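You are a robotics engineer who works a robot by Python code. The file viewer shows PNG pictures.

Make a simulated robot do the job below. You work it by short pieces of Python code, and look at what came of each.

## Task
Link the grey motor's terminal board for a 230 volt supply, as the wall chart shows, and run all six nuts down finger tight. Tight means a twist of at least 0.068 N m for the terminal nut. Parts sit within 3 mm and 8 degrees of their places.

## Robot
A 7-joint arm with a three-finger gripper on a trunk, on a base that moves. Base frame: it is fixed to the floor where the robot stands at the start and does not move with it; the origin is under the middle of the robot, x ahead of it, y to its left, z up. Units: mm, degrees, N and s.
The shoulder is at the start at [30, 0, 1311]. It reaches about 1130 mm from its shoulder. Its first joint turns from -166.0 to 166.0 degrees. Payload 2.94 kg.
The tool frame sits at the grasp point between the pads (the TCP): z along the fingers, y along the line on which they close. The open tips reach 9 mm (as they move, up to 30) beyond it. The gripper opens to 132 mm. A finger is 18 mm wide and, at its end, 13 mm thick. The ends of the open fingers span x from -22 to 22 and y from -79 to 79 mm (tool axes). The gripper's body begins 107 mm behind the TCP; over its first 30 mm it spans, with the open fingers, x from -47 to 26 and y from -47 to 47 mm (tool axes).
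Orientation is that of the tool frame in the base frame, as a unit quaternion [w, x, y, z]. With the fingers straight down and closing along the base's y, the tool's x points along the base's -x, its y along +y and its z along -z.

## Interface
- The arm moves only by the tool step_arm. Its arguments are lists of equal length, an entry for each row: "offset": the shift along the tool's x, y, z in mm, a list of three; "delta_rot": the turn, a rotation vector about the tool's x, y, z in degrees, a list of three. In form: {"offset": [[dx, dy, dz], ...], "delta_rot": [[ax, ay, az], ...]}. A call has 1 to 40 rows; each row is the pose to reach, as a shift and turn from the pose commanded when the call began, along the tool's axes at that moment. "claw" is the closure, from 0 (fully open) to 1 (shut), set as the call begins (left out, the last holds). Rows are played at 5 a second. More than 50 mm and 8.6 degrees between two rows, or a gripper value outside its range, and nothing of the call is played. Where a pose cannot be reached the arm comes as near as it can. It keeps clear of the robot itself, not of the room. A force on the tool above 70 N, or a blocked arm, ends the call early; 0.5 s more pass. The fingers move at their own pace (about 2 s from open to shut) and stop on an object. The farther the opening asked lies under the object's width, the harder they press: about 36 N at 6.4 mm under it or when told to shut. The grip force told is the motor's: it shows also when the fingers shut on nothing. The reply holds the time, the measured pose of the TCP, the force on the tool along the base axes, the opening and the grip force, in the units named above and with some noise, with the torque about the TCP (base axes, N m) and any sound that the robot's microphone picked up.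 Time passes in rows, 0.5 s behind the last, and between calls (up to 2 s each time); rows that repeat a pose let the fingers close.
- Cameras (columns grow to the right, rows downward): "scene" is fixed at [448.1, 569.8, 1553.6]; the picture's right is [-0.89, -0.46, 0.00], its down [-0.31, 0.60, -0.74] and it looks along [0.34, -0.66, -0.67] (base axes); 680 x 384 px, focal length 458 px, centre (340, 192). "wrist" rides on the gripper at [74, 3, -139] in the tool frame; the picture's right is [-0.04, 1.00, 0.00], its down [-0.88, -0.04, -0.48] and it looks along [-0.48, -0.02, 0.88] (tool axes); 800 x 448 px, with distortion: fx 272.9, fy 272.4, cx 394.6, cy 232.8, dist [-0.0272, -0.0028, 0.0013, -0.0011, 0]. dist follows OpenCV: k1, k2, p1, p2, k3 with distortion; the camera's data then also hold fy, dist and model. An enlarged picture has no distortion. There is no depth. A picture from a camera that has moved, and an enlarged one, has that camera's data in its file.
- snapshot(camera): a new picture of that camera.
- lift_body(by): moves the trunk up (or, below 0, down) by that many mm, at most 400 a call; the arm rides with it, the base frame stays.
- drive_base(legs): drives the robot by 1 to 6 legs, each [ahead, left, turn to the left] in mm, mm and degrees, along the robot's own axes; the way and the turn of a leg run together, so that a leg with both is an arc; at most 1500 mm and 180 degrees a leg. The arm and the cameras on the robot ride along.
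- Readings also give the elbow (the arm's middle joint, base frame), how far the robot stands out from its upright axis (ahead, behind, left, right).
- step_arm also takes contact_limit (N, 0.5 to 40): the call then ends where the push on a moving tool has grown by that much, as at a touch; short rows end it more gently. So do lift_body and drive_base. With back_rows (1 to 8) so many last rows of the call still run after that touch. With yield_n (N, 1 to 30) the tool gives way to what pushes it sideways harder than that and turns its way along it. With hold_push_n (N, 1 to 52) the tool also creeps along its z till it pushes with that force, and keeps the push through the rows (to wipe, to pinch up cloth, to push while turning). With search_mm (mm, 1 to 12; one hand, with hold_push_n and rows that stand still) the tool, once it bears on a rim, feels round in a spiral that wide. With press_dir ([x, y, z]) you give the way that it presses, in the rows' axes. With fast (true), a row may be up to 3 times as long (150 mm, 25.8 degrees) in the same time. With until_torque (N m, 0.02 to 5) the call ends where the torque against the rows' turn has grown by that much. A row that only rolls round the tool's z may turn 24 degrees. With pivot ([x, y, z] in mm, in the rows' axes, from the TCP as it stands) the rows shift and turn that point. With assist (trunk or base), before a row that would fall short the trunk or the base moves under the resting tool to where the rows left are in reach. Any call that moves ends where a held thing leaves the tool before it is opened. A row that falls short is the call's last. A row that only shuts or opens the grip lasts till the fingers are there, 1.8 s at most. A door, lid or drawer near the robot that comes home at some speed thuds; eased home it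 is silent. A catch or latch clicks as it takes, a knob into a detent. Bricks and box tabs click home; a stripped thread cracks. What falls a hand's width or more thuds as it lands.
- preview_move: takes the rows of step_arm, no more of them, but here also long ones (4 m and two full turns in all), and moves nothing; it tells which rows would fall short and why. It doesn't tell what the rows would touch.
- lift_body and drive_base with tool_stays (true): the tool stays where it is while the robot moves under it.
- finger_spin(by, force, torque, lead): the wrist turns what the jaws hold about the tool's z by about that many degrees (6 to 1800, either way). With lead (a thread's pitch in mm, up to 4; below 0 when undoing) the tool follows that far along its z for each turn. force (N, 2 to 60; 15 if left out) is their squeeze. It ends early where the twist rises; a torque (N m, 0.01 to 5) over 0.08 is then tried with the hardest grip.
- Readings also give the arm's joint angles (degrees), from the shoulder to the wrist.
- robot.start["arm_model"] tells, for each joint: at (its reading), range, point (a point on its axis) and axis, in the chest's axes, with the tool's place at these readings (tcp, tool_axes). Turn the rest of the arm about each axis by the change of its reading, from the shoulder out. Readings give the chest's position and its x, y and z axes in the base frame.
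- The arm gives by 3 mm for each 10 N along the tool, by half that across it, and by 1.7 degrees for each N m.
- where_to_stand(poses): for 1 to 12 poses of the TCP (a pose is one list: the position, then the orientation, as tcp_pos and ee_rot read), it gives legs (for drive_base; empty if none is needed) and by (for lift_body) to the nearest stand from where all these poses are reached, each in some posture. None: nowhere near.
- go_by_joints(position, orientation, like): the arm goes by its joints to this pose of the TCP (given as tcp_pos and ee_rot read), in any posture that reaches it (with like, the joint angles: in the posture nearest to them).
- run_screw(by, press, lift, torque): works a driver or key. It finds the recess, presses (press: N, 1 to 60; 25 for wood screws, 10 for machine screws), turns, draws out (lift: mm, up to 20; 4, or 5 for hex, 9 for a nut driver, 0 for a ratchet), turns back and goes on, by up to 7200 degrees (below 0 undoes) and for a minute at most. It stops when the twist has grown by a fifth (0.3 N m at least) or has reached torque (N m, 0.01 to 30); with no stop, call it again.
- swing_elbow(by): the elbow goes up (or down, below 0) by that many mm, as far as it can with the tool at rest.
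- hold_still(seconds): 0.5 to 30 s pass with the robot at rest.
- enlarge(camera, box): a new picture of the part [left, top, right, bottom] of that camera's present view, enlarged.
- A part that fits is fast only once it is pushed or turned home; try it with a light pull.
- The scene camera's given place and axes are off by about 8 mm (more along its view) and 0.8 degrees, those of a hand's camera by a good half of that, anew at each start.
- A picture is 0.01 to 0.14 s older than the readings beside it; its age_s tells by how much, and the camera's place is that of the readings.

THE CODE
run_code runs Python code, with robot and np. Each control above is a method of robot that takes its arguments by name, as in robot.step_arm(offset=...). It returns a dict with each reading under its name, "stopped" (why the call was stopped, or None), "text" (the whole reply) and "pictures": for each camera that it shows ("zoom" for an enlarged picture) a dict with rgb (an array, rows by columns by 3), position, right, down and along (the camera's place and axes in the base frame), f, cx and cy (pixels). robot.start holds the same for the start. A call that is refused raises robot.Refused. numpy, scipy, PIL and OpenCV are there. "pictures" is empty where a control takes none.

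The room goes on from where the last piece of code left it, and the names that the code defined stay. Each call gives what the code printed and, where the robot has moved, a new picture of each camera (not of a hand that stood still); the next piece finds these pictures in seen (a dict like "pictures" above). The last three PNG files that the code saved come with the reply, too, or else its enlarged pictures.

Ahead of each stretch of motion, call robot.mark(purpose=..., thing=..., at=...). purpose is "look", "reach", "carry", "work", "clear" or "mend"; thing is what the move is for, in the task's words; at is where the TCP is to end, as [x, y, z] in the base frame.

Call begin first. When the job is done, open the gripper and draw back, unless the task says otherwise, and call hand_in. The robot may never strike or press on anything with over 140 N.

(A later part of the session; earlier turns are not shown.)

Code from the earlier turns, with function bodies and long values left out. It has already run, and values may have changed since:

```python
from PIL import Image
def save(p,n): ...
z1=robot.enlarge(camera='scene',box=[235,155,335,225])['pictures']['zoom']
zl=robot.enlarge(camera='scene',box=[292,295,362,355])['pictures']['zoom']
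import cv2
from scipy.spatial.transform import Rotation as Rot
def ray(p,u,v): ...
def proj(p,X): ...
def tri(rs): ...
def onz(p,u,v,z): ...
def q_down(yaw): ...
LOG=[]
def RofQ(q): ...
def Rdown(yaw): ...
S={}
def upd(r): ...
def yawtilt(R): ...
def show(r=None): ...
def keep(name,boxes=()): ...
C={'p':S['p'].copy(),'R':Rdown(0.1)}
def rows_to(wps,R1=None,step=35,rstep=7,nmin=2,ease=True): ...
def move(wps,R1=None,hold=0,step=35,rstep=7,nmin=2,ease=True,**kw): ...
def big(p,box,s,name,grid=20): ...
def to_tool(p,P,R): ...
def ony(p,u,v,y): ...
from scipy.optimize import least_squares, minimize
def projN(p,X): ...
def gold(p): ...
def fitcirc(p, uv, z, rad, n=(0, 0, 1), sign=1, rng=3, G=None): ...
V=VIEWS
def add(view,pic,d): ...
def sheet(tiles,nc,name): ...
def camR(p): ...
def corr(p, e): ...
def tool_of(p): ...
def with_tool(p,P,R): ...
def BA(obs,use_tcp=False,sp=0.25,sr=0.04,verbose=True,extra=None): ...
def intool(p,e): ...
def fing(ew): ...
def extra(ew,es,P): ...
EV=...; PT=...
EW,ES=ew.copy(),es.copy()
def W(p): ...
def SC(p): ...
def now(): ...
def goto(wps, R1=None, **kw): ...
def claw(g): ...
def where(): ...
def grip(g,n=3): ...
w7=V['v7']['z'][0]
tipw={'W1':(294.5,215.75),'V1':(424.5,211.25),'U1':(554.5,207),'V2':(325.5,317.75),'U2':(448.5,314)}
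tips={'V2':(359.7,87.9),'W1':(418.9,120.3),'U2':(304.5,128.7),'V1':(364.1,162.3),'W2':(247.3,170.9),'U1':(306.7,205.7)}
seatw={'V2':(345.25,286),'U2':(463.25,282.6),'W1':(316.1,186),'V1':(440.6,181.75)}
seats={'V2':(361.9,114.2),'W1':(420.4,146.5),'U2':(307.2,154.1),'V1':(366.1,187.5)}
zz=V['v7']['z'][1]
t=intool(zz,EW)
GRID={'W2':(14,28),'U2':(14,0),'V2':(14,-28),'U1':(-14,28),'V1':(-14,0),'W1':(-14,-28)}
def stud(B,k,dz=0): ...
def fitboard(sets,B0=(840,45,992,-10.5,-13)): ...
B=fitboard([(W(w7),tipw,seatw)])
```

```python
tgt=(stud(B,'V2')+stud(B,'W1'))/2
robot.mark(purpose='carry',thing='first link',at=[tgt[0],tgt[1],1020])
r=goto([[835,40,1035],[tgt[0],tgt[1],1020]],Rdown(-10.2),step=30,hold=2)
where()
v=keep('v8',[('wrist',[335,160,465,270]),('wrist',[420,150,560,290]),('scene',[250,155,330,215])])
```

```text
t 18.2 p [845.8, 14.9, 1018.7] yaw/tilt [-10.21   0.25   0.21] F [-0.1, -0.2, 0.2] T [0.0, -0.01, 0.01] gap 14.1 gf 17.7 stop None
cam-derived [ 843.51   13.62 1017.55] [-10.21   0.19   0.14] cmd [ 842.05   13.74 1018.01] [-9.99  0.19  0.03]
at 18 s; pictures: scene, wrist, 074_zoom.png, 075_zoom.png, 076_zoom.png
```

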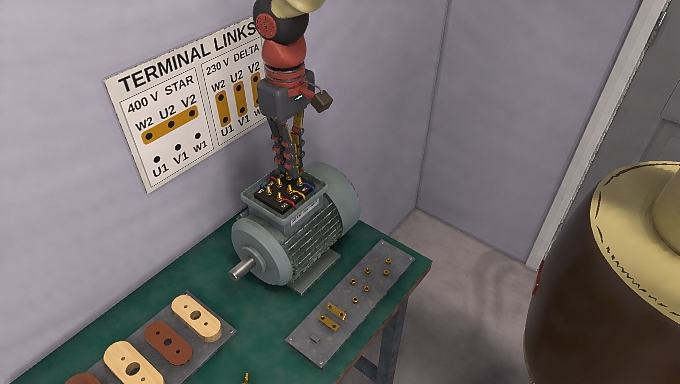

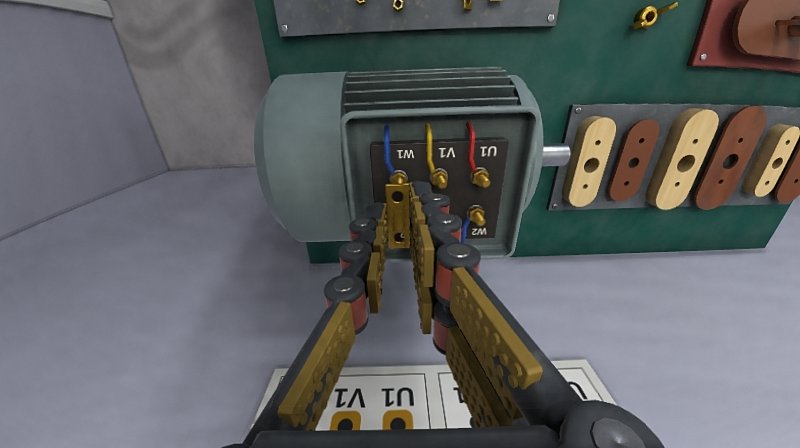

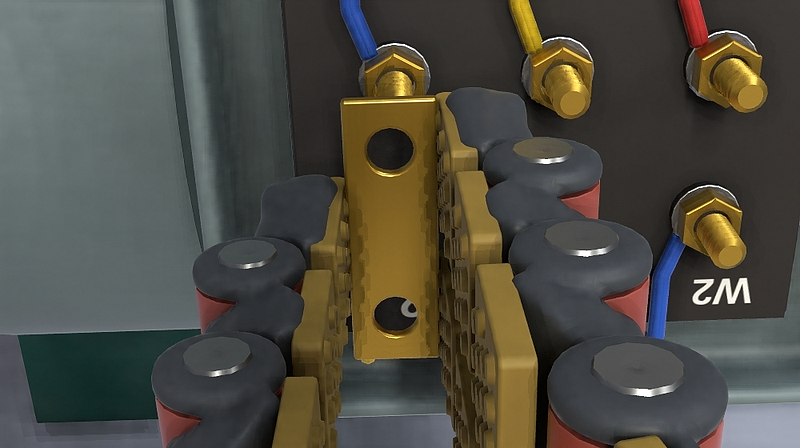

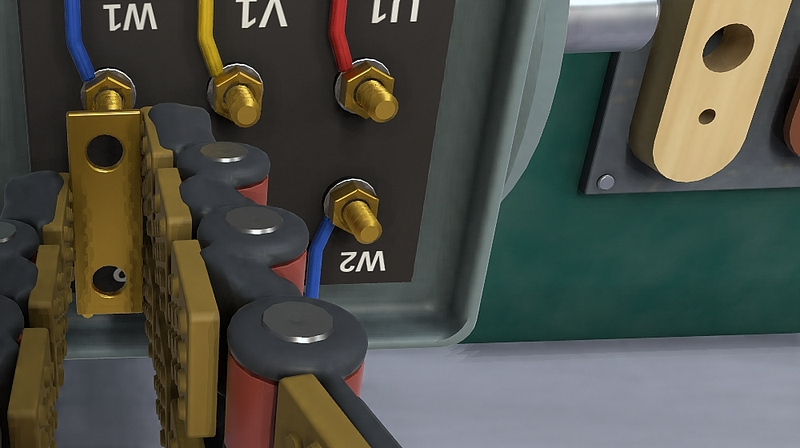

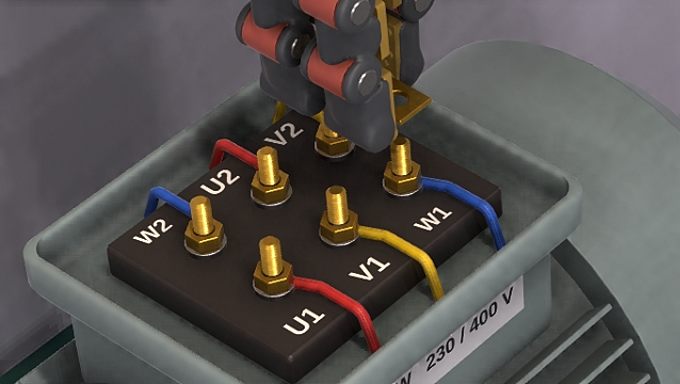

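```python
w8=V['v8']['z'][0]
big(w8,(500,20,790,290),4,'a.png')
for k in('V1','U1','W2'): print(k,projN(W(w8),[stud(B,k),stud(B,k,B[4])]).ravel(),projN(W(with_tool(w8,S['p'],S['R'])),stud(B,k)))
```

```text
V1 [583.27 120.79 571.8   97.45] [[571.86 106.23]]
U1 [761.91 114.52 740.44  91.47] [[750.3   99.84]]
W2 [740.66 273.08 721.75 243.34] [[729.87 259.28]]
at 18 s; pictures: a.png
```

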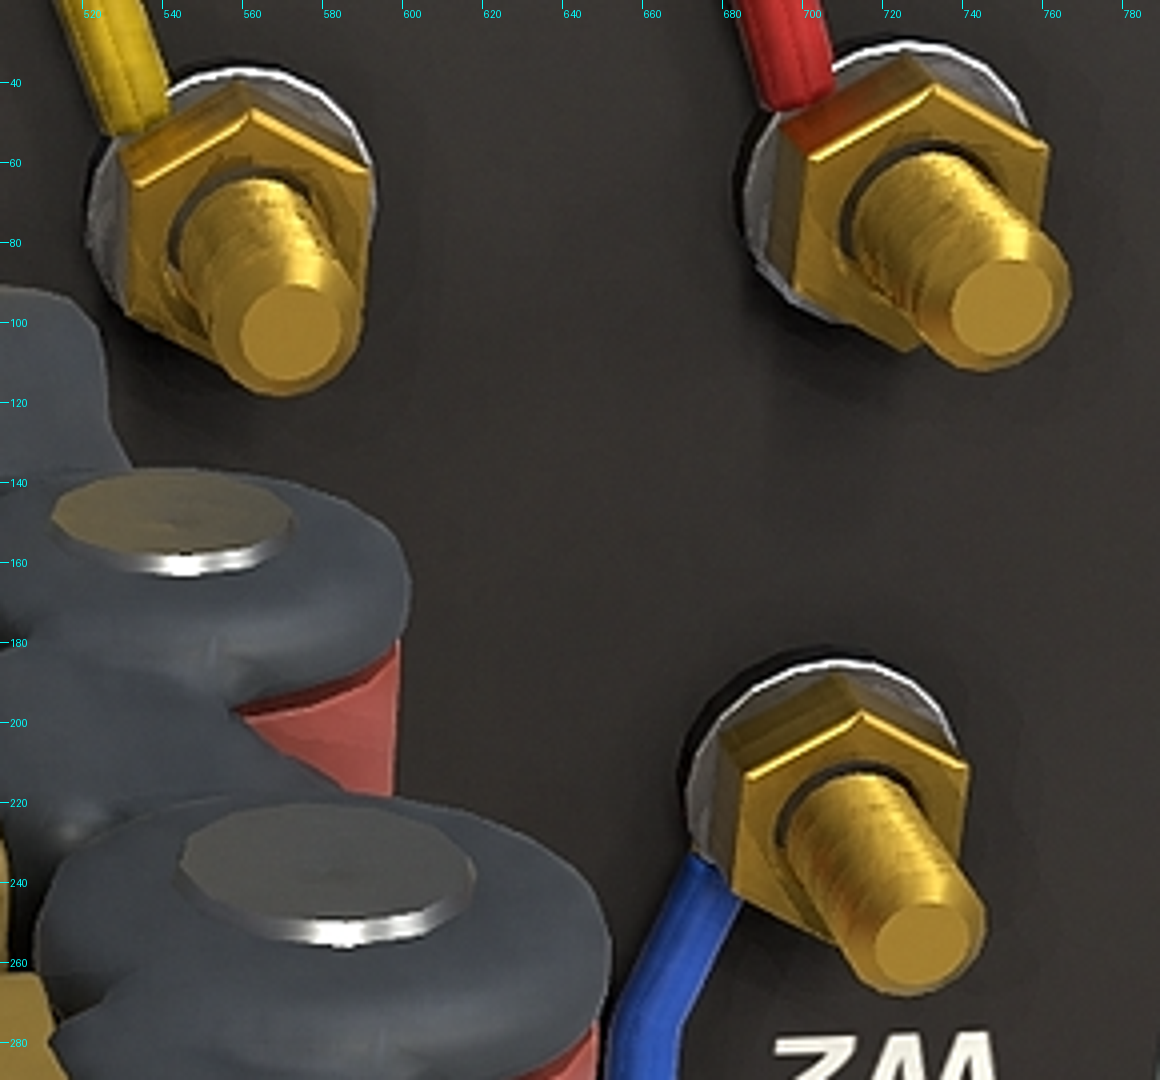

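```python
for z in [V['v8']['wrist']]+V['v8']['z'][:2]+[seen['wrist']]: print(tool_of(z)[0],yawtilt(tool_of(z)[1]),z['age_s'])
w8b=robot.enlarge(camera='wrist',box=[335,160,465,270])['pictures']['zoom']
print(tool_of(w8b)[0],w8b['age_s'])
def shift(a,b,box):
    A=gold(a)[box[1]:box[3],box[0]:box[2]].astype(np.float32); Bm=gold(b)[box[1]:box[3],box[0]:box[2]].astype(np.float32)
    w=np.eye(2,3,dtype=np.float32); s,_=cv2.phaseCorrelate(A,Bm); w[:,2]=s
    try: _,w=cv2.findTransformECC(A,Bm,w,cv2.MOTION_TRANSLATION)
    except Exception as e: pass
    return w[:,2]
print(shift(w8,w8b,(660,10,800,130)))
for l in LOG[-6:]: print(l['time_s'],l['tcp_pos'],l['joint angles'],l['chest position'],l['chest axes'],l['robot x, y, heading'])
```

```text
[ 843.51   13.62 1017.55] (np.float64(-10.207556671857867), np.float64(0.1905028828069264), np.float64(0.14181052544914768)) 0.039
[ 843.51   13.62 1017.55] (np.float64(-10.207556671857867), np.float64(0.1905028828069264), np.float64(0.14181052544914768)) 0.039
[ 843.51   13.62 1017.55] (np.float64(-10.207556671857867), np.float64(0.1905028828069264), np.float64(0.14181052544914768)) 0.039
[ 843.51   13.62 1017.55] (np.float64(-10.207556671857867), np.float64(0.1905028828069264), np.float64(0.14181052544914768)) 0.039
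[ 843.51   13.62 1017.55] 0.039
[-0.   -0.01]
9.9 [696.6, 196.8, 850.0] [-21.8, 39.2, 35.1, 88.8, -0.4, 16.8, 32.8] [177.7, 2.7, 1310.1] [[1.0, -0.0015, -0.0051], [0.0014, 1.0, -0.0028], [0.0051, 0.0028, 1.0]] [172.8, -0.4, 0.1]
11.3 [698.5, 198.6, 801.8] [-21.6, 44.7, 36.1, 84.9, 1.7, 13.7, 30.1] [178.1, 2.7, 1310.1] [[1.0, -0.0014, -0.0054], [0.0014, 1.0, -0.0028], [0.0054, 0.0028, 1.0]] [172.8, -0.4, 0.1]
12.0 [696.7, 197.8, 801.6] [-21.8, 44.7, 36.1, 85.0, -0.5, 13.6, 32.5] [177.9, 2.9, 1310.1] [[1.0, -0.0015, -0.0053], [0.0015, 1.0, -0.0029], [0.0053, 0.0029, 1.0]] [172.8, -0.4, 0.1]
13.1 [697.2, 197.9, 801.2] [-21.9, 44.9, 36.0, 84.8, -0.8, 13.8, 32.8] [177.9, 2.7, 1310.1] [[1.0, -0.0015, -0.0052], [0.0014, 1.0, -0.0028], [0.0052, 0.0028, 1.0]] [172.8, -0.4, 0.1]
16.0 [792.0, 142.3, 1046.5] [-13.3, 27.6, 25.4, 87.7, 0.3, 39.1, 23.2] [178.3, 3.7, 1311.0] [[1.0, -0.0015, -0.005], [0.0015, 1.0, -0.0022], [0.005, 0.0022, 1.0]] [172.8, -0.4, 0.1]
18.2 [845.8, 14.9, 1018.7] [-1.3, 33.6, 24.6, 81.5, 0.3, 39.6, 11.2] [180.1, 0.9, 1310.6] [[1.0, -0.0015, -0.0058], [0.0015, 1.0, -0.001], [0.0058, 0.001, 1.0]] [172.8, -0.4, 0.1]
at 18 s; pictures: 078_zoom.png
```

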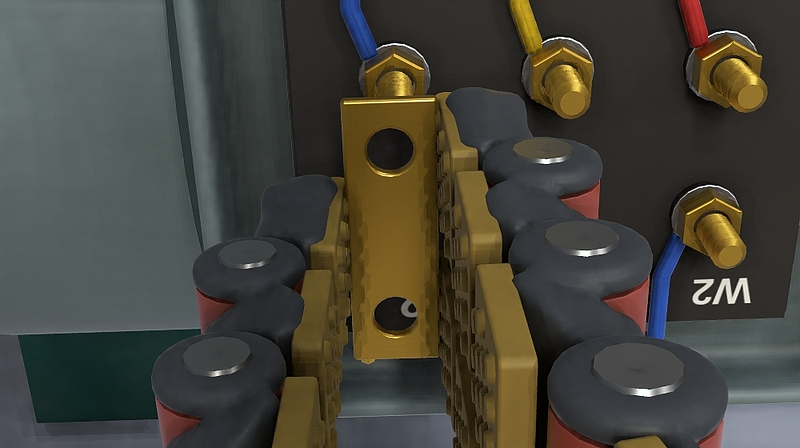

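```python
r=upd(robot.hold_still(seconds=1.0)); show(r); where(); print(r['chest position'],r['chest axes'],r['joint angles'])
w9=robot.enlarge(camera='wrist',box=[335,160,465,270])['pictures']['zoom']
print(shift(w8,w9,(660,10,800,130)))
```

```text
t 19.2 p [845.7, 15.1, 1018.8] yaw/tilt [-10.21   0.25   0.21] F [-0.2, -0.5, 0.0] T [-0.03, -0.02, 0.02] gap 14.1 gf 16.8 stop None
cam-derived [ 843.34   13.84 1017.67] [-10.21   0.2    0.15] cmd [ 842.05   13.74 1018.01] [-9.99  0.19  0.03]
[180.1, 0.9, 1310.6] [[1.0, -0.0014, -0.0058], [0.0014, 1.0, -0.0011], [0.0058, 0.0011, 1.0]] [-1.3, 33.6, 24.6, 81.6, 0.3, 39.6, 11.2]
[-1.85  0.83]
at 19 s; pictures: scene, wrist, 081_zoom.png
```

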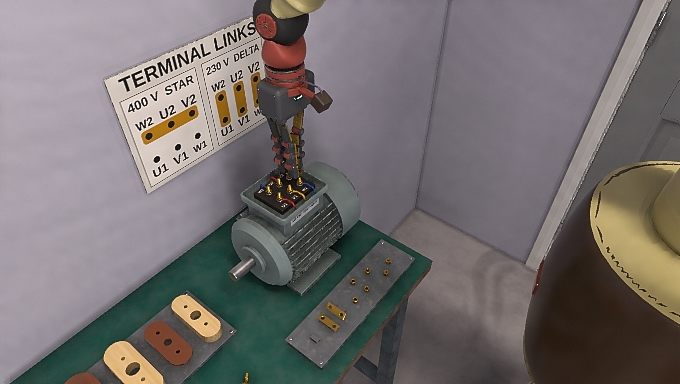

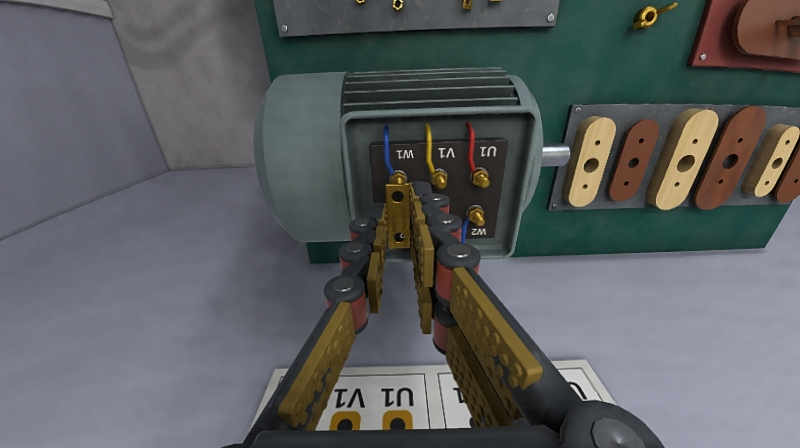

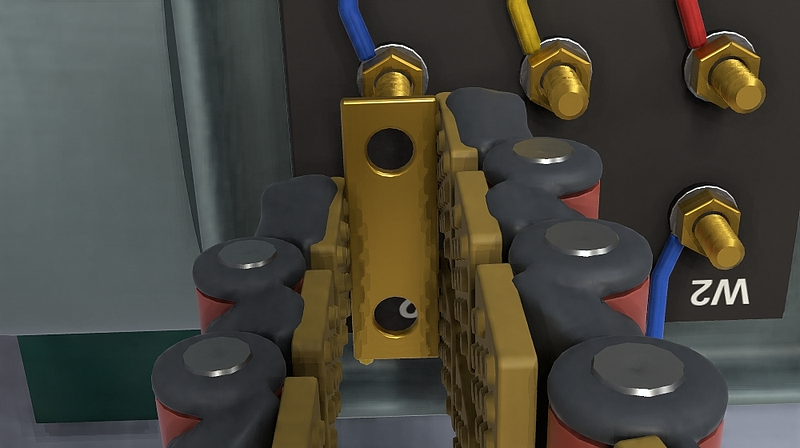

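```python
w9w=robot.enlarge(camera='wrist',box=[365,135,515,245])['pictures']['zoom']
tip8={'V1':(572.25,102.5),'U1':(750,96.25),'W2':(730,256)}
seat8={'V1':((133+128+372+365)/16+499.5-1.0,0),'U1':(0,0)}
seat8={'U1':((1047+797)/8+499.5,(146+290)/8+19.5),'W2':((969+733)/8+499.5,(765+890)/8+19.5),'V1':((372+128)/8+499.5,(168+316)/8+19.5)}
B8=fitboard([(W(w8),tip8,seat8)])
def Rb(B): return Rot.from_euler('z',B[3],degrees=True)
def ortho(p,B,z,cu,cw,hu,hw,res=0.1):
    us=np.arange(-hu,hu+1e-6,res)+cu; ws=np.arange(-hw,hw+1e-6,res)+cw
    U,Wg=np.meshgrid(us,ws,indexing='ij')
    X=B[:3]+Rb(B).apply(np.c_[U.ravel(),Wg.ravel(),np.full(U.size,z)])
    q=projN(p,X).astype(np.float32).reshape(U.shape+(2,))
    return cv2.remap(p['rgb'],q[...,0],q[...,1],cv2.INTER_LINEAR),U,Wg
B7=fitboard([(W(w7),tipw,seatw)]); Bs=fitboard([(SC(z1),tips,seats)])
B9=B8.copy(); B9[:3]+=tool_of(w9)[0]-tool_of(w8)[0]-np.array([-0.13,0.28,0])
tiles=[Image.fromarray(ortho(p,b,-19,0,0,50,55,0.2)[0]) for p,b in[(W(w7),B7),(W(w9w),B9),(SC(z1),Bs)]]
sheet(tiles,3,'a.png')
```

```text
board [846.88  42.52 987.15 -10.17 -11.67] rms 0.05284729684467377
board [849.52  43.57 989.06 -10.19 -11.65] rms 0.06763235594418512
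board [848.65  41.65 986.41 -10.17 -11.96] rms 0.08839548017792231
at 19 s; pictures: a.png
```

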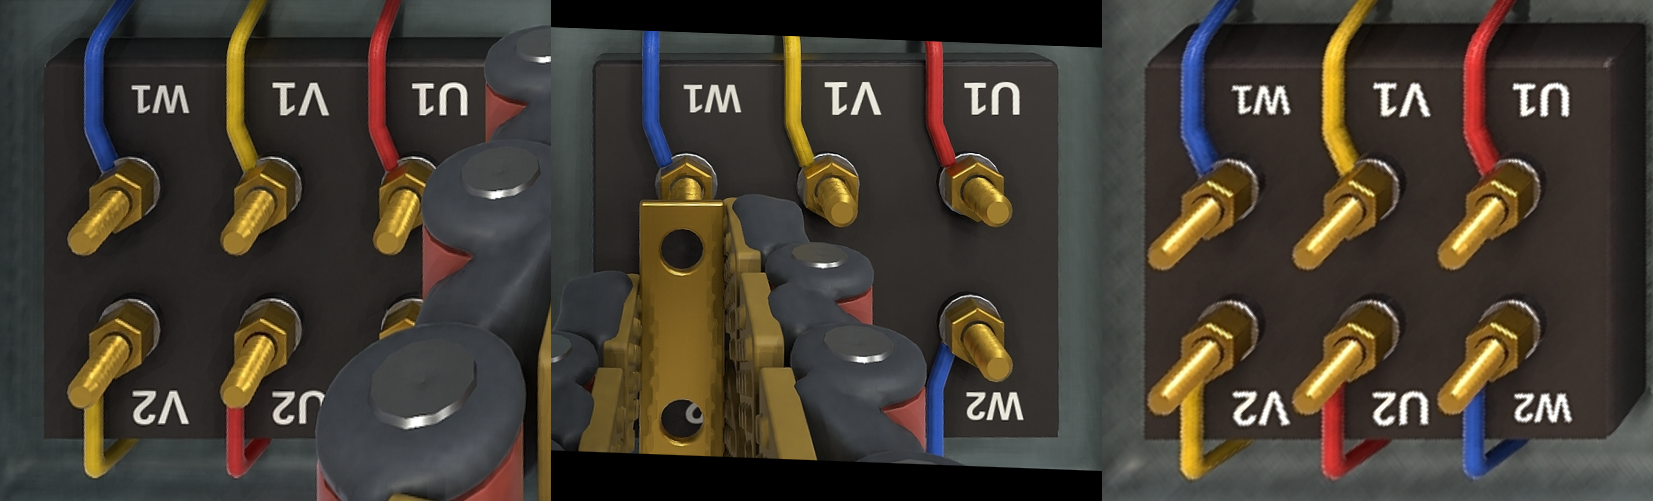

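```python
LAB={'W1':[-30.3,-23],'V1':[-30.3,5],'U1':[-30.3,33],'V2':[31.5,-23],'U2':[31.5,5],'W2':[31.5,33]}
ZL=-19.0
def label_px(p,B,k,it=2,hu=5.0,hw=7.2,dbg=False):
    cu,cw=LAB[k]
    for i in range(it):
        im,U,Wg=ortho(p,B,ZL,cu,cw,hu,hw,0.08); a=im.astype(float)
        m=a.min(2); bg=np.percentile(m,30); hi=np.percentile(m,95)
        w=np.clip((m-bg)/max(hi-bg,20)*2-0.5,0,1)*((a.max(2)-m)<0.3*a.max(2))
        if w.sum()<1: return None,0,0,0
        cu,cw=(w*U).sum()/w.sum(),(w*Wg).sum()/w.sum()
    X=B[:3]+Rb(B).apply([cu,cw,ZL])
    return projN(p,X)[0],w.sum()*0.0064,(cu,cw),hi-bg
sh=np.array([-1.85,0.83])
sets=[(W(w7),tipw,seatw,W(w7),['W1','V1','U1','V2'],B7),
      (W(w9),{k:np.array(x)+sh for k,x in tip8.items()},{k:np.array(x)+sh for k,x in seat8.items()},W(w9w),['W1','V1','U1','W2'],B9),
      (SC(z1),tips,seats,SC(z1),list(LAB),Bs)]
lp=[{k:label_px(s[3],s[5],k) for k in s[4]} for s in sets]
for d in lp: print({k:(round(x[1],1),np.round(x[2],2).tolist(),round(x[3])) for k,x in d.items()})
keys=list(LAB)
def res(x):
    L=x[:12].reshape(6,2); zl_,zs_=x[12:14]; r=[]
    for i,s in enumerate(sets):
        b=x[14+4*i:18+4*i]; wt=0.6 if i==2 else 1
        def e(p,X,uv): return list(wt*(projN(p,X)[0]-uv)*np.linalg.norm(X-p['position'])/p['f'])
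        for k,uv in s[1].items(): r+=e(s[0],stud(b,k),uv)
        for k,uv in s[2].items(): r+=[0.5*q for q in e(s[0],stud(b,k,zs_),uv)]
        for k in s[4]: r+=e(s[3],b[:3]+Rb(b).apply([*L[keys.index(k)],zl_]),lp[i][k][0])
    return np.array(r)
s=least_squares(res,np.r_[np.array([LAB[k] for k in keys]).ravel(),-19,-11.7,B7[:4],B9[:4],Bs[:4]])
print('rms',np.sqrt(np.mean(s.fun**2)),s.x[:12],s.x[12:14],s.x[14:].reshape(3,4))
LAB={k:s.x[2*i:2*i+2].tolist() for i,k in enumerate(keys)}; ZL=s.x[12]; ZS=s.x[13]
AREA={k:np.mean([d[k][1] for d in lp[:2] if k in d] or [lp[2][k][1]]) for k in keys}
B9=s.x[18:22]; BSC=s.x[22:26]
P,R=tool_of(w9)
print('studs in tool',R.inv().apply(stud(B9,'W1')-P),R.inv().apply(stud(B9,'V2')-P))
```

```text
{'W1': (np.float64(29.3), [-30.31, -22.73], 159), 'V1': (np.float64(28.9), [-30.34, 5.0], 168), 'U1': (np.float64(30.2), [-30.54, 33.22], 183), 'V2': (np.float64(31.6), [31.47, -23.32], 175)}
{'W1': (np.float64(29.5), [-30.43, -22.51], 163), 'V1': (np.float64(29.1), [-30.47, 5.23], 172), 'U1': (np.float64(30.6), [-30.66, 33.42], 176), 'W2': (np.float64(31.6), [31.14, 33.7], 182)}
{'W1': (np.float64(30.2), [-30.15, -22.92], 209), 'V1': (np.float64(29.8), [-30.2, 4.85], 208), 'U1': (np.float64(31.5), [-30.39, 33.02], 212), 'V2': (np.float64(32.6), [31.65, -23.59], 212), 'U2': (np.float64(33.4), [31.44, 4.6], 212), 'W2': (np.float64(32.0), [31.5, 33.16], 211)}
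rms 0.04019637633616891 [-30.53 -22.46 -30.57   5.2  -30.76  33.33  31.09 -23.04  30.97   5.01  30.89  33.58] [-18.48 -11.72] [[849.45  43.59 989.13 -10.2 ]
 [846.81  42.39 987.3  -10.16]
 [848.18  42.23 987.06 -10.22]]
studs in tool [15.72  0.61 30.32] [-12.28   0.63  30.41]
at 19 s; pictures: none, as the robot has not moved
```

```python
def hole_pair(zz,a,b,pitch=28):
    t=intool(zz,EW)
    from scipy.optimize import brentq
    z=brentq(lambda z:np.linalg.norm(onz(t,*a,z)-onz(t,*b,z))-pitch,-20,60); return onz(t,*a,z),onz(t,*b,z)
HN,HF=hole_pair(V['v7']['z'][1],(389.75,148.4),(395.4,313.1)); print('holes',HN,HF)
BW=np.array([848.2,43.0,988.2,-10.18]); BLAST={'off':B9[:3]-BW[:3]}
def board(box=(300,120,520,290),labs=None,verbose=True,pic=None):
    """board pose in the frame of this picture's own camera place; returns B, tool P, R"""
    z=robot.enlarge(camera='wrist',box=list(box))['pictures']['zoom'] if pic is None else pic
    p=W(z); P,R=tool_of(z); B=BW.copy(); labs=labs or keys
    for it,(hu,hw) in enumerate([(7,8.5),(5,7.2),(5,7.2)]):
        m={}
        for k in labs:
            c=projN(p,B[:3]+Rb(B).apply([*LAB[k],ZL]))[0]
            if not(20<c[0]<780 and 15<c[1]<433): continue
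            uv,a,_,con=label_px(p,B,k,3,hu,hw)
            if uv is not None and abs(a/AREA[k]-1)<(0.15 if it==0 else 0.08) and con>60: m[k]=uv
        def rs(b):
            r=[]
            for k,uv in m.items():
                X=b[:3]+Rb(b).apply([*LAB[k],ZL]); r+=list((projN(p,X)[0]-uv)*np.linalg.norm(X-p['position'])/p['f']/0.05)
            return np.r_[r,(b[:3]-BW[:3])/1.5,(b[3]-BW[3])/0.15]
        s=least_squares(rs,B,loss='soft_l1'); B=s.x
    if verbose: print('labels',list(m),'B',B,'res mm',np.abs(s.fun[:-4]).max()*0.05 if len(m) else None)
    return B,P,R,z
def rel(d,rot=(0,0,0),**kw):
    # shift along the tool's axes
    return move([C['p']+C['R'].apply(d)],C['R']*Rot.from_rotvec(rot,degrees=True),**kw)
def link_err(a,b,**kw):
    B,P,R,z=board(**kw); sa,sb=R.inv().apply(stud(B,a)-P),R.inv().apply(stud(B,b)-P)
    d=(sa+sb)/2-(HN+HF)/2; ang=np.degrees(np.arctan2(*(sa-sb)[[1,0]])-np.arctan2(*(HN-HF)[[1,0]]))
    print('studs',sa,sb,'delta',d,'ang',round(ang,2)); return d,ang
d,ang=link_err('W1','V2',pic=w9w)
r=rel([d[0],d[1],d[2]-3.0],(0,0,ang),step=8,hold=1)
d,ang=link_err('W1','V2',box=(365,140,525,255))
v=keep('v10',[('wrist',[335,160,465,270]),('scene',[250,155,330,215])])
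```

```text
holes [14.25 -0.11 17.04] [-13.75  -0.07  17.04]
labels ['W1', 'V1', 'U1', 'W2'] B [846.83  42.4  987.24 -10.15] res mm 0.011524720230769071
studs [15.7   0.61 30.38] [-12.3    0.64  30.47] delta [ 1.45  0.72 13.38] ang 0.02
t 20.1 p [843.8, 15.0, 1008.4] yaw/tilt [-10.21   0.25   0.21] F [0.1, -0.3, -0.2] T [0.01, -0.01, 0.03] gap 14.1 gf 17.2 stop None
labels ['W1', 'V1', 'U1', 'W2'] B [847.95  44.09 988.54 -10.2 ] res mm 0.011800477005656385
studs [14.23  0.28 19.9 ] [-13.77   0.3   19.99] delta [-0.02  0.38  2.9 ] ang 0.02
at 20 s; pictures: scene, wrist, 085_zoom.png, 087_zoom.png, 088_zoom.png
```

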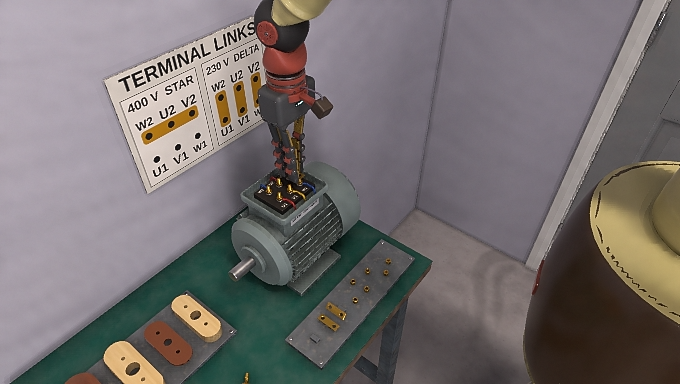

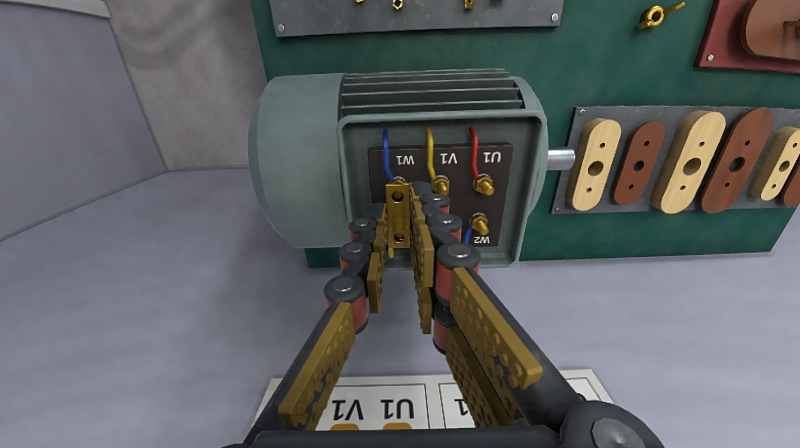

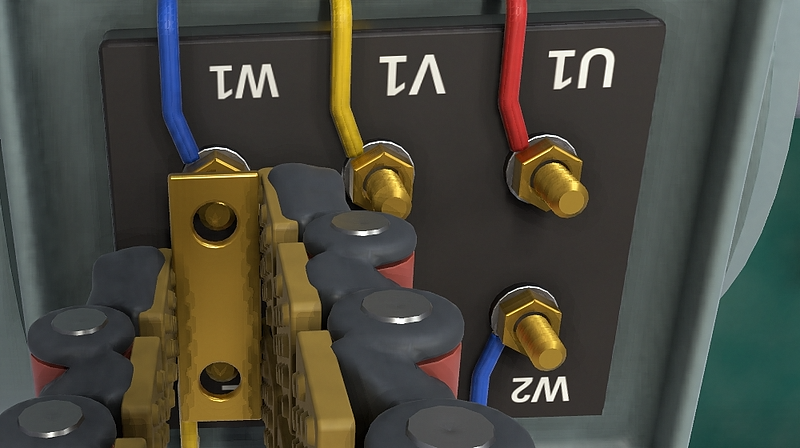

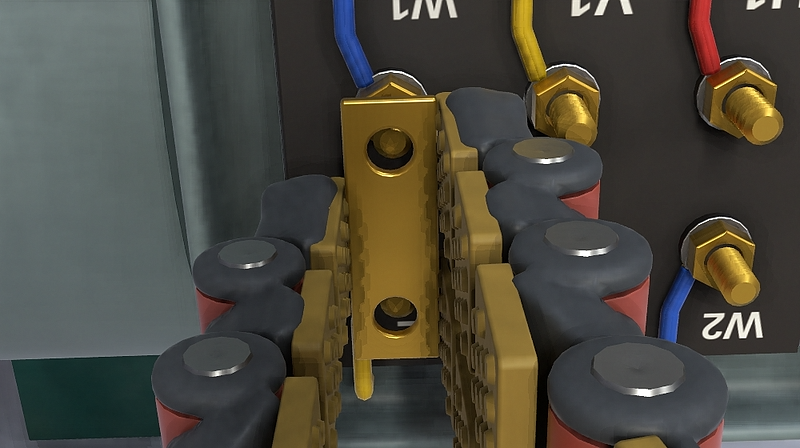

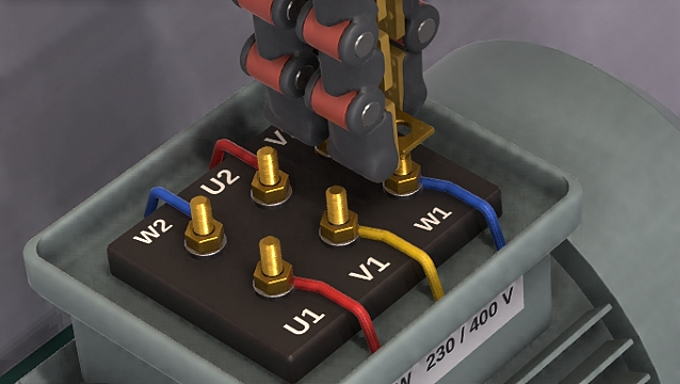

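```python
r=move([C['p']+C['R'].apply([0,0.35,1.0]),C['p']+C['R'].apply([0,0.35,13.2])],step=3.5,contact_limit=5)
d,ang=link_err('W1','V2',box=(365,140,525,255))
v=keep('v11',[('wrist',[335,160,465,270]),('scene',[250,155,330,215])])
```

```text
t 21.6 p [842.5, 17.1, 995.7] yaw/tilt [-10.21   0.25   0.21] F [0.3, -0.4, -0.6] T [0.02, 0.02, 0.01] gap 14.1 gf 17.0 stop None
labels ['W1', 'V1', 'U1', 'W2'] B [848.71  43.02 988.56  -9.99] res mm 0.14418903210987116
studs [14.04 -0.65  6.9 ] [-13.96  -0.58   7.05] delta [ -0.21  -0.52 -10.07] ang -0.08
at 22 s; pictures: scene, wrist, 091_zoom.png, 093_zoom.png, 094_zoom.png
```

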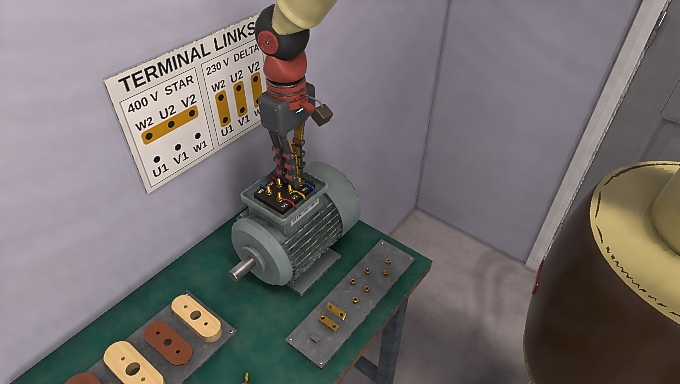

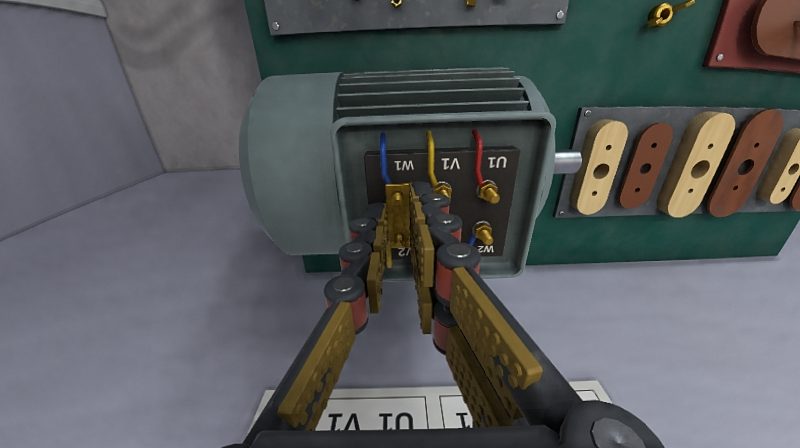

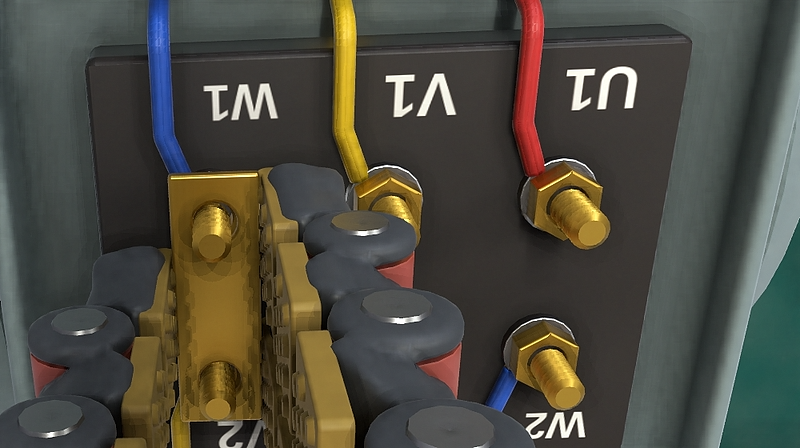

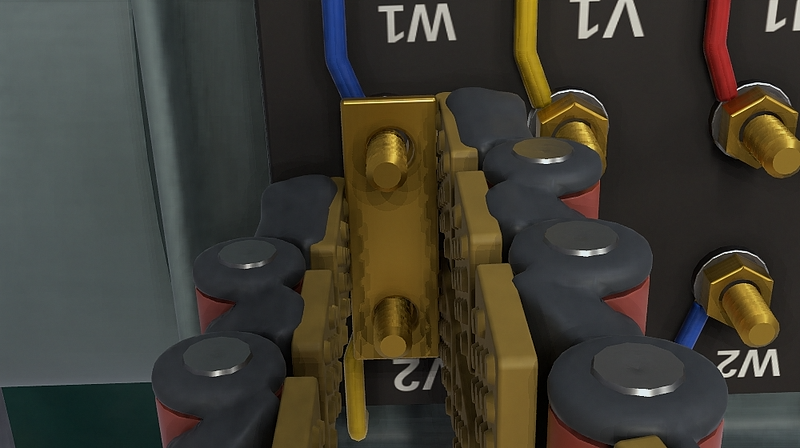

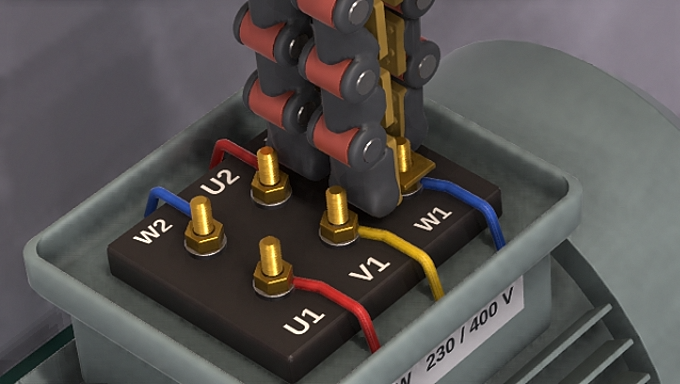

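```python
robot.mark(purpose='clear',thing='first link',at=[843.5,16,1025])
r=grip(17,2)
r=move([C['p']+[0,0,28]],step=14,ease=False)
v=keep('v12',[('wrist',[365,120,525,235])])
L2=(PT['h2f']+PT['h2n'])/2; a2=np.degrees(np.arctan2(*(PT['h2f']-PT['h2n'])[[1,0]])); print(L2,a2)
robot.mark(purpose='reach',thing='second link',at=[L2[0],L2[1],825])
r=goto([[800,55,1045],[715,130,1010],[692,155,900],[L2[0],L2[1],825]],Rdown(a2),claw=claw(23),step=42,hold=1)
where()
v=keep('v13',[('wrist',[200,140,480,290])])
```

```text
t 22.4 p [842.9, 15.7, 992.9] yaw/tilt [-10.21   0.24   0.09] F [0.3, -0.6, -0.3] T [-0.03, 0.02, -0.02] gap 17.3 gf 0.1 stop None
t 23.3 p [841.6, 16.4, 1023.3] yaw/tilt [-10.21   0.24   0.09] F [-0.1, -0.5, 0.1] T [0.0, -0.01, -0.01] gap 17.3 gf 0.0 stop None
[690.62 157.96 785.81] -10.170719814664382
t 26.3 p [690.9, 159.4, 824.3] yaw/tilt [-10.33  -0.15  -0.33] F [-0.5, 0.6, 0.3] T [-0.02, -0.03, 0.0] gap 23.4 gf 0.1 stop None
cam-derived [691.77 158.56 823.32] [-10.11  -0.21  -0.1 ] cmd [689.13 157.02 823.65] [-9.95  0.05 -0.12]
at 26 s; pictures: scene, wrist, 099_zoom.png, 104_zoom.png
```

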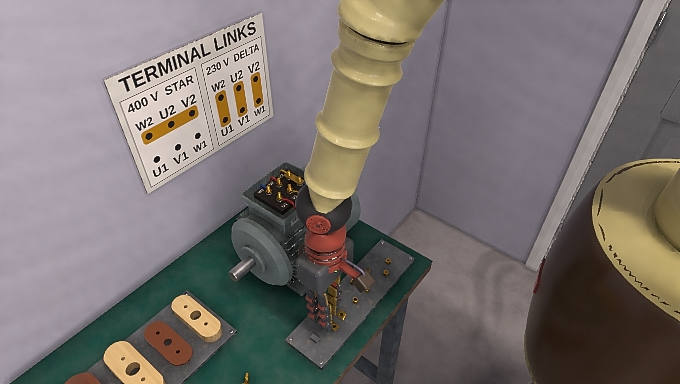

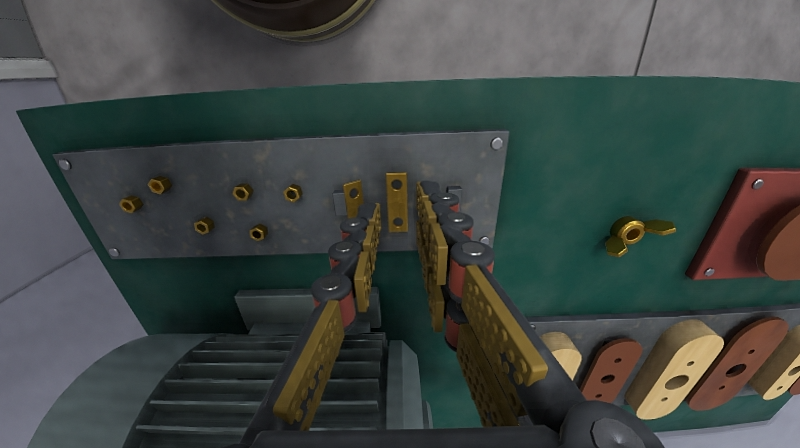

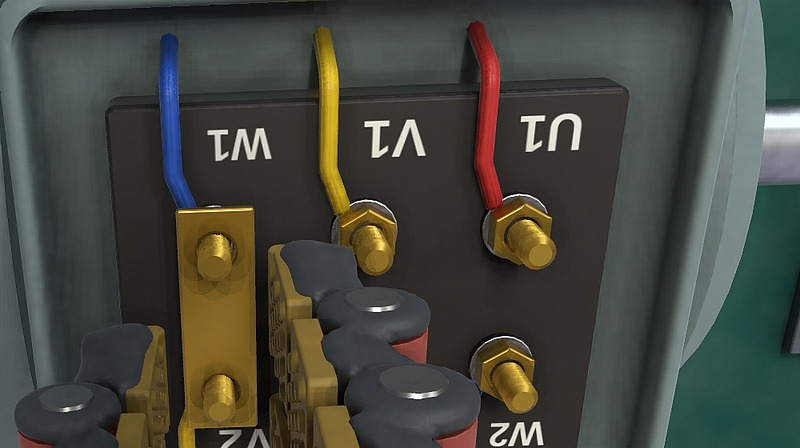

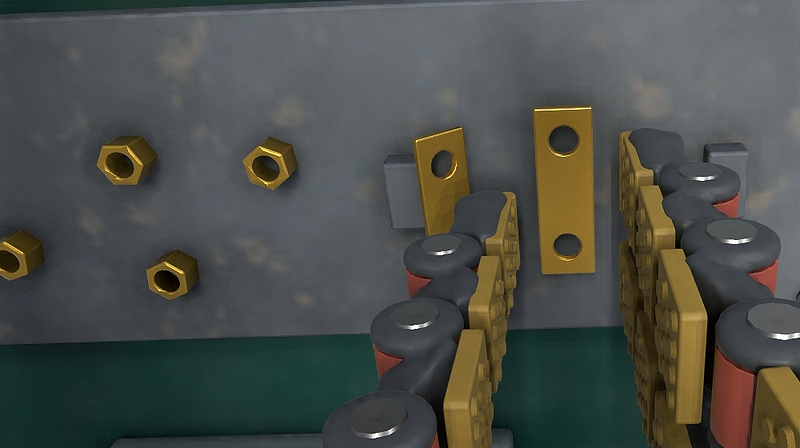

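```python
def tray(pics,names,verbose=True):
    """true tool pose (in the frame of PT) from the known tray features"""
    m=[]
    for z in pics:
        p=W(z); G=gold(p)
        for k in names:
            c=projN(p,PT[k])[0]
            if 25<c[0]<775 and 25<c[1]<423:
                rad,sg={'n':(3.22,1),'h':(3.58,1),'s':(3.45,-1)}[k[0]]
                sc_=p['f']/np.linalg.norm(PT[k]-p['position'])
                c1,_,_=fitcirc(p,c,PT[k][2],rad,sign=sg,rng=int(2.6*sc_),G=G); m.append((p,k,c1))
    def rs(d):
        r=[]
        for p,k,uv in m: r+=list((projN(p,PT[k]-d)[0]-uv)*np.linalg.norm(PT[k]-p['position'])/p['f']/0.1)
        return np.r_[r,d/1.5]
    s=least_squares(rs,np.zeros(3),loss='soft_l1'); P,R=tool_of(pics[0])
    if verbose: print([k for _,k,_ in m],'corr',s.x,'res',np.round(np.linalg.norm(s.fun[:-3].reshape(-1,2),axis=1)*0.1,2),'tool',P+s.x,np.round(yawtilt(R),2))
    return P+s.x,R,s.x
Pt,Rt,dv13=tray(V['v13']['z'],['n3','n4','n5','n6','h2n','h2f'])
big(V['v4']['z'][0],(160,165,330,410),4,'a.png'); big(V['v3']['z'][1],(150,175,280,410),4,'b.png'); big(zl,(320,35,480,170),6,'c.png')
```

```text
['n4', 'n5', 'n6', 'h2n', 'h2f'] corr [-0.52 -0.14  1.02] res [0.07 0.07 0.03 0.07 0.08] tool [691.25 158.42 824.34] [-10.11  -0.21  -0.1 ]
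at 26 s; pictures: a.png, b.png, c.png
```

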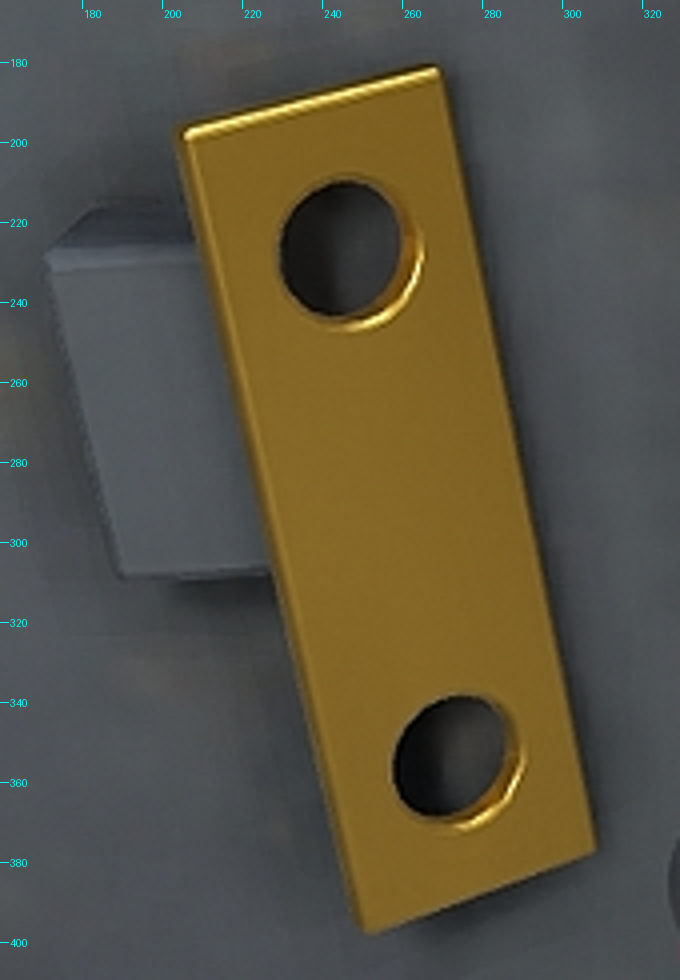

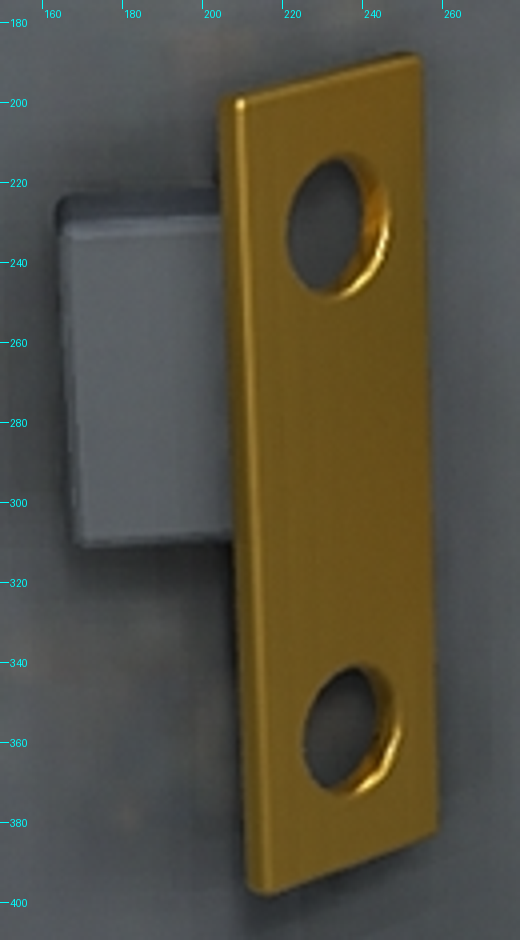

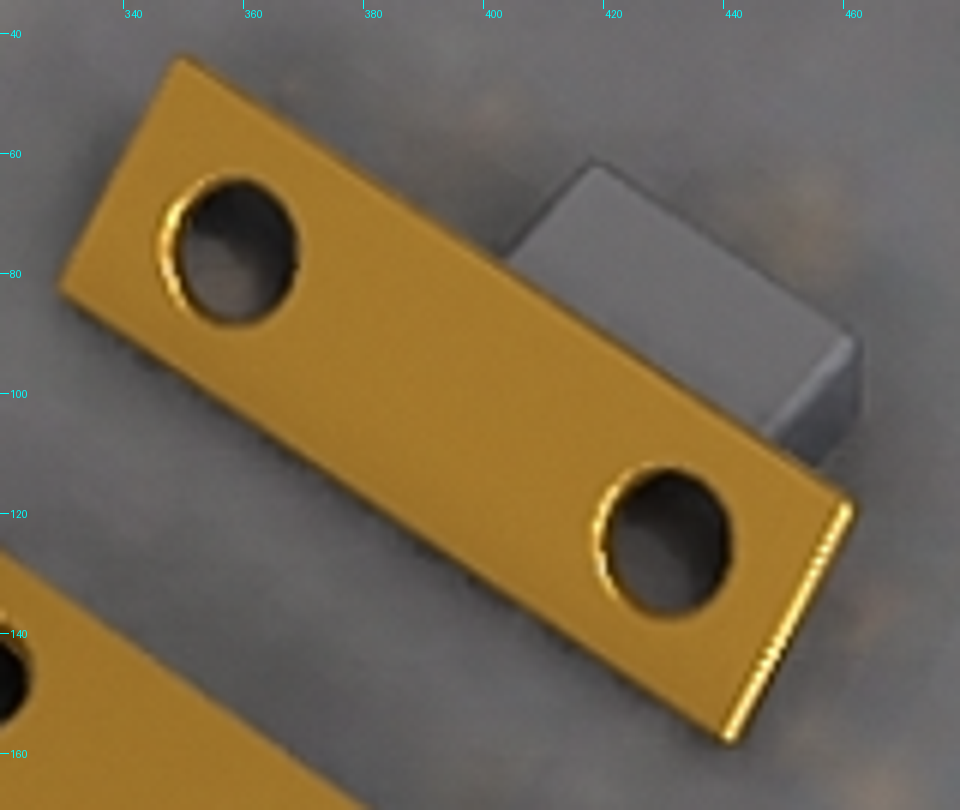

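```python
p4=corr(V['v4']['z'][0],EW+EV['v4']); p3=corr(V['v3']['z'][1],EW+EV['v3']); ps=SC(zl)
def c4(x,y): return (160+x/4-.5,165+y/4-.5)
def c3(x,y): return (150+x/4-.5,175+y/4-.5)
def cs(x,y): return (320+x/6-.5,35+y/6-.5)
T={'hi_near':((187,137),(241,101),(848,508)),'lo_near':((438,73),(420,60),(729,738)),'hi_far':((368,932),(268,893),(182,58)),'lo_far':((596,850),(437,832),(60,290)),
'hole_near':((351,254),(339,226),(662,541)),'hole_far':((459,761),(352,732),(230,249)),'blk_near':((50,265),(66,233),(850,342)),'blk_far':((122,576),(80,543),(595,162))}
L3={}
for k,(a,b,c) in T.items():
    X,e=tri([ray(p4,*c4(*a)),ray(p3,*c3(*b)),ray(ps,*cs(*c))]); L3[k]=X
    print(k,X,np.round(e,2),'uw',Rot.from_euler('z',10.2,degrees=True).apply(X-L2))
e=(L3['hi_near']+L3['hi_far']-L3['lo_near']-L3['lo_far'])/2; print('width',np.linalg.norm(e),'tilt',np.degrees(np.arcsin(e[2]/np.linalg.norm(e))))
p13=W(V['v13']['z'][0]); p13['position']=p13['position']+dv13
print('block1',[Rot.from_euler('z',10.2,degrees=True).apply(onz(p13,u,v,783.9)-L2) for u,v in[(709,151),(747,151)]])
```

```text
hi_near [669.47 126.12 786.46] [0.11 0.13 0.06] uw [-15.17 -35.08   0.65]
lo_near [671.1  135.91 777.9 ] [0.01 0.03 0.02] uw [-15.3  -25.16  -7.91]
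hi_far [712.03 119.03 786.64] [0.07 0.1  0.11] uw [ 27.97 -34.52   0.83]
lo_far [713.78 128.96 777.63] [0.04 0.06 0.09] uw [ 27.94 -24.44  -8.17]
hole_near [677.92 129.97 782.28] [0.06 0.12 0.17] uw [ -7.54 -29.8   -3.52]
hole_far [705.53 125.34 782.15] [0.14 0.03 0.17] uw [ 20.45 -29.46  -3.65]
blk_near [674.82 115.62 783.2 ] [0.1  0.09 0.07] uw [ -8.05 -44.47  -2.61]
blk_far [691.13 112.83 783.83] [0.07 0.04 0.04] uw [  8.5  -44.32  -1.98]
width 13.308291148023988 tilt 41.29238949515562
block1 [array([-9.5 , 35.08, -1.91]), array([-9.19, 44.26, -1.91])]
at 26 s; pictures: none, as the robot has not moved
```

```python
def gofrom(Pt,Rt,wps,R1=None,**kw):
    dp=C['p']-Pt; dR=C['R']*Rt.inv()
    return move([np.array(w,float)+dp for w in wps],None if R1 is None else dR*R1,**kw)
robot.mark(purpose='reach',thing='second link',at=[L2[0],L2[1],801.6])
r=gofrom(Pt,Rt,[[L2[0],L2[1],812],[L2[0],L2[1],801.6]],step=10,hold=1)
z=robot.enlarge(camera='wrist',box=[200,150,480,300])['pictures']['zoom']
Pt,Rt,_=tray([z],['n3','n4','n5','n6','h2n','h2f'])
print(Pt-L2)
```

```text
t 27.4 p [690.6, 158.5, 801.6] yaw/tilt [-10.33  -0.26  -0.32] F [0.0, 0.1, -0.8] T [0.0, 0.01, 0.0] gap 23.4 gf 0.0 stop None
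['n4', 'n5', 'n6', 'h2n', 'h2f'] corr [ 0.68 -0.69  0.21] res [0.15 0.08 0.01 0.08 0.42] tool [690.39 158.03 801.27] [-10.1   -0.19  -0.2 ]
[-0.23  0.07 15.47]
at 27 s; pictures: scene, wrist, 107_zoom.png
```

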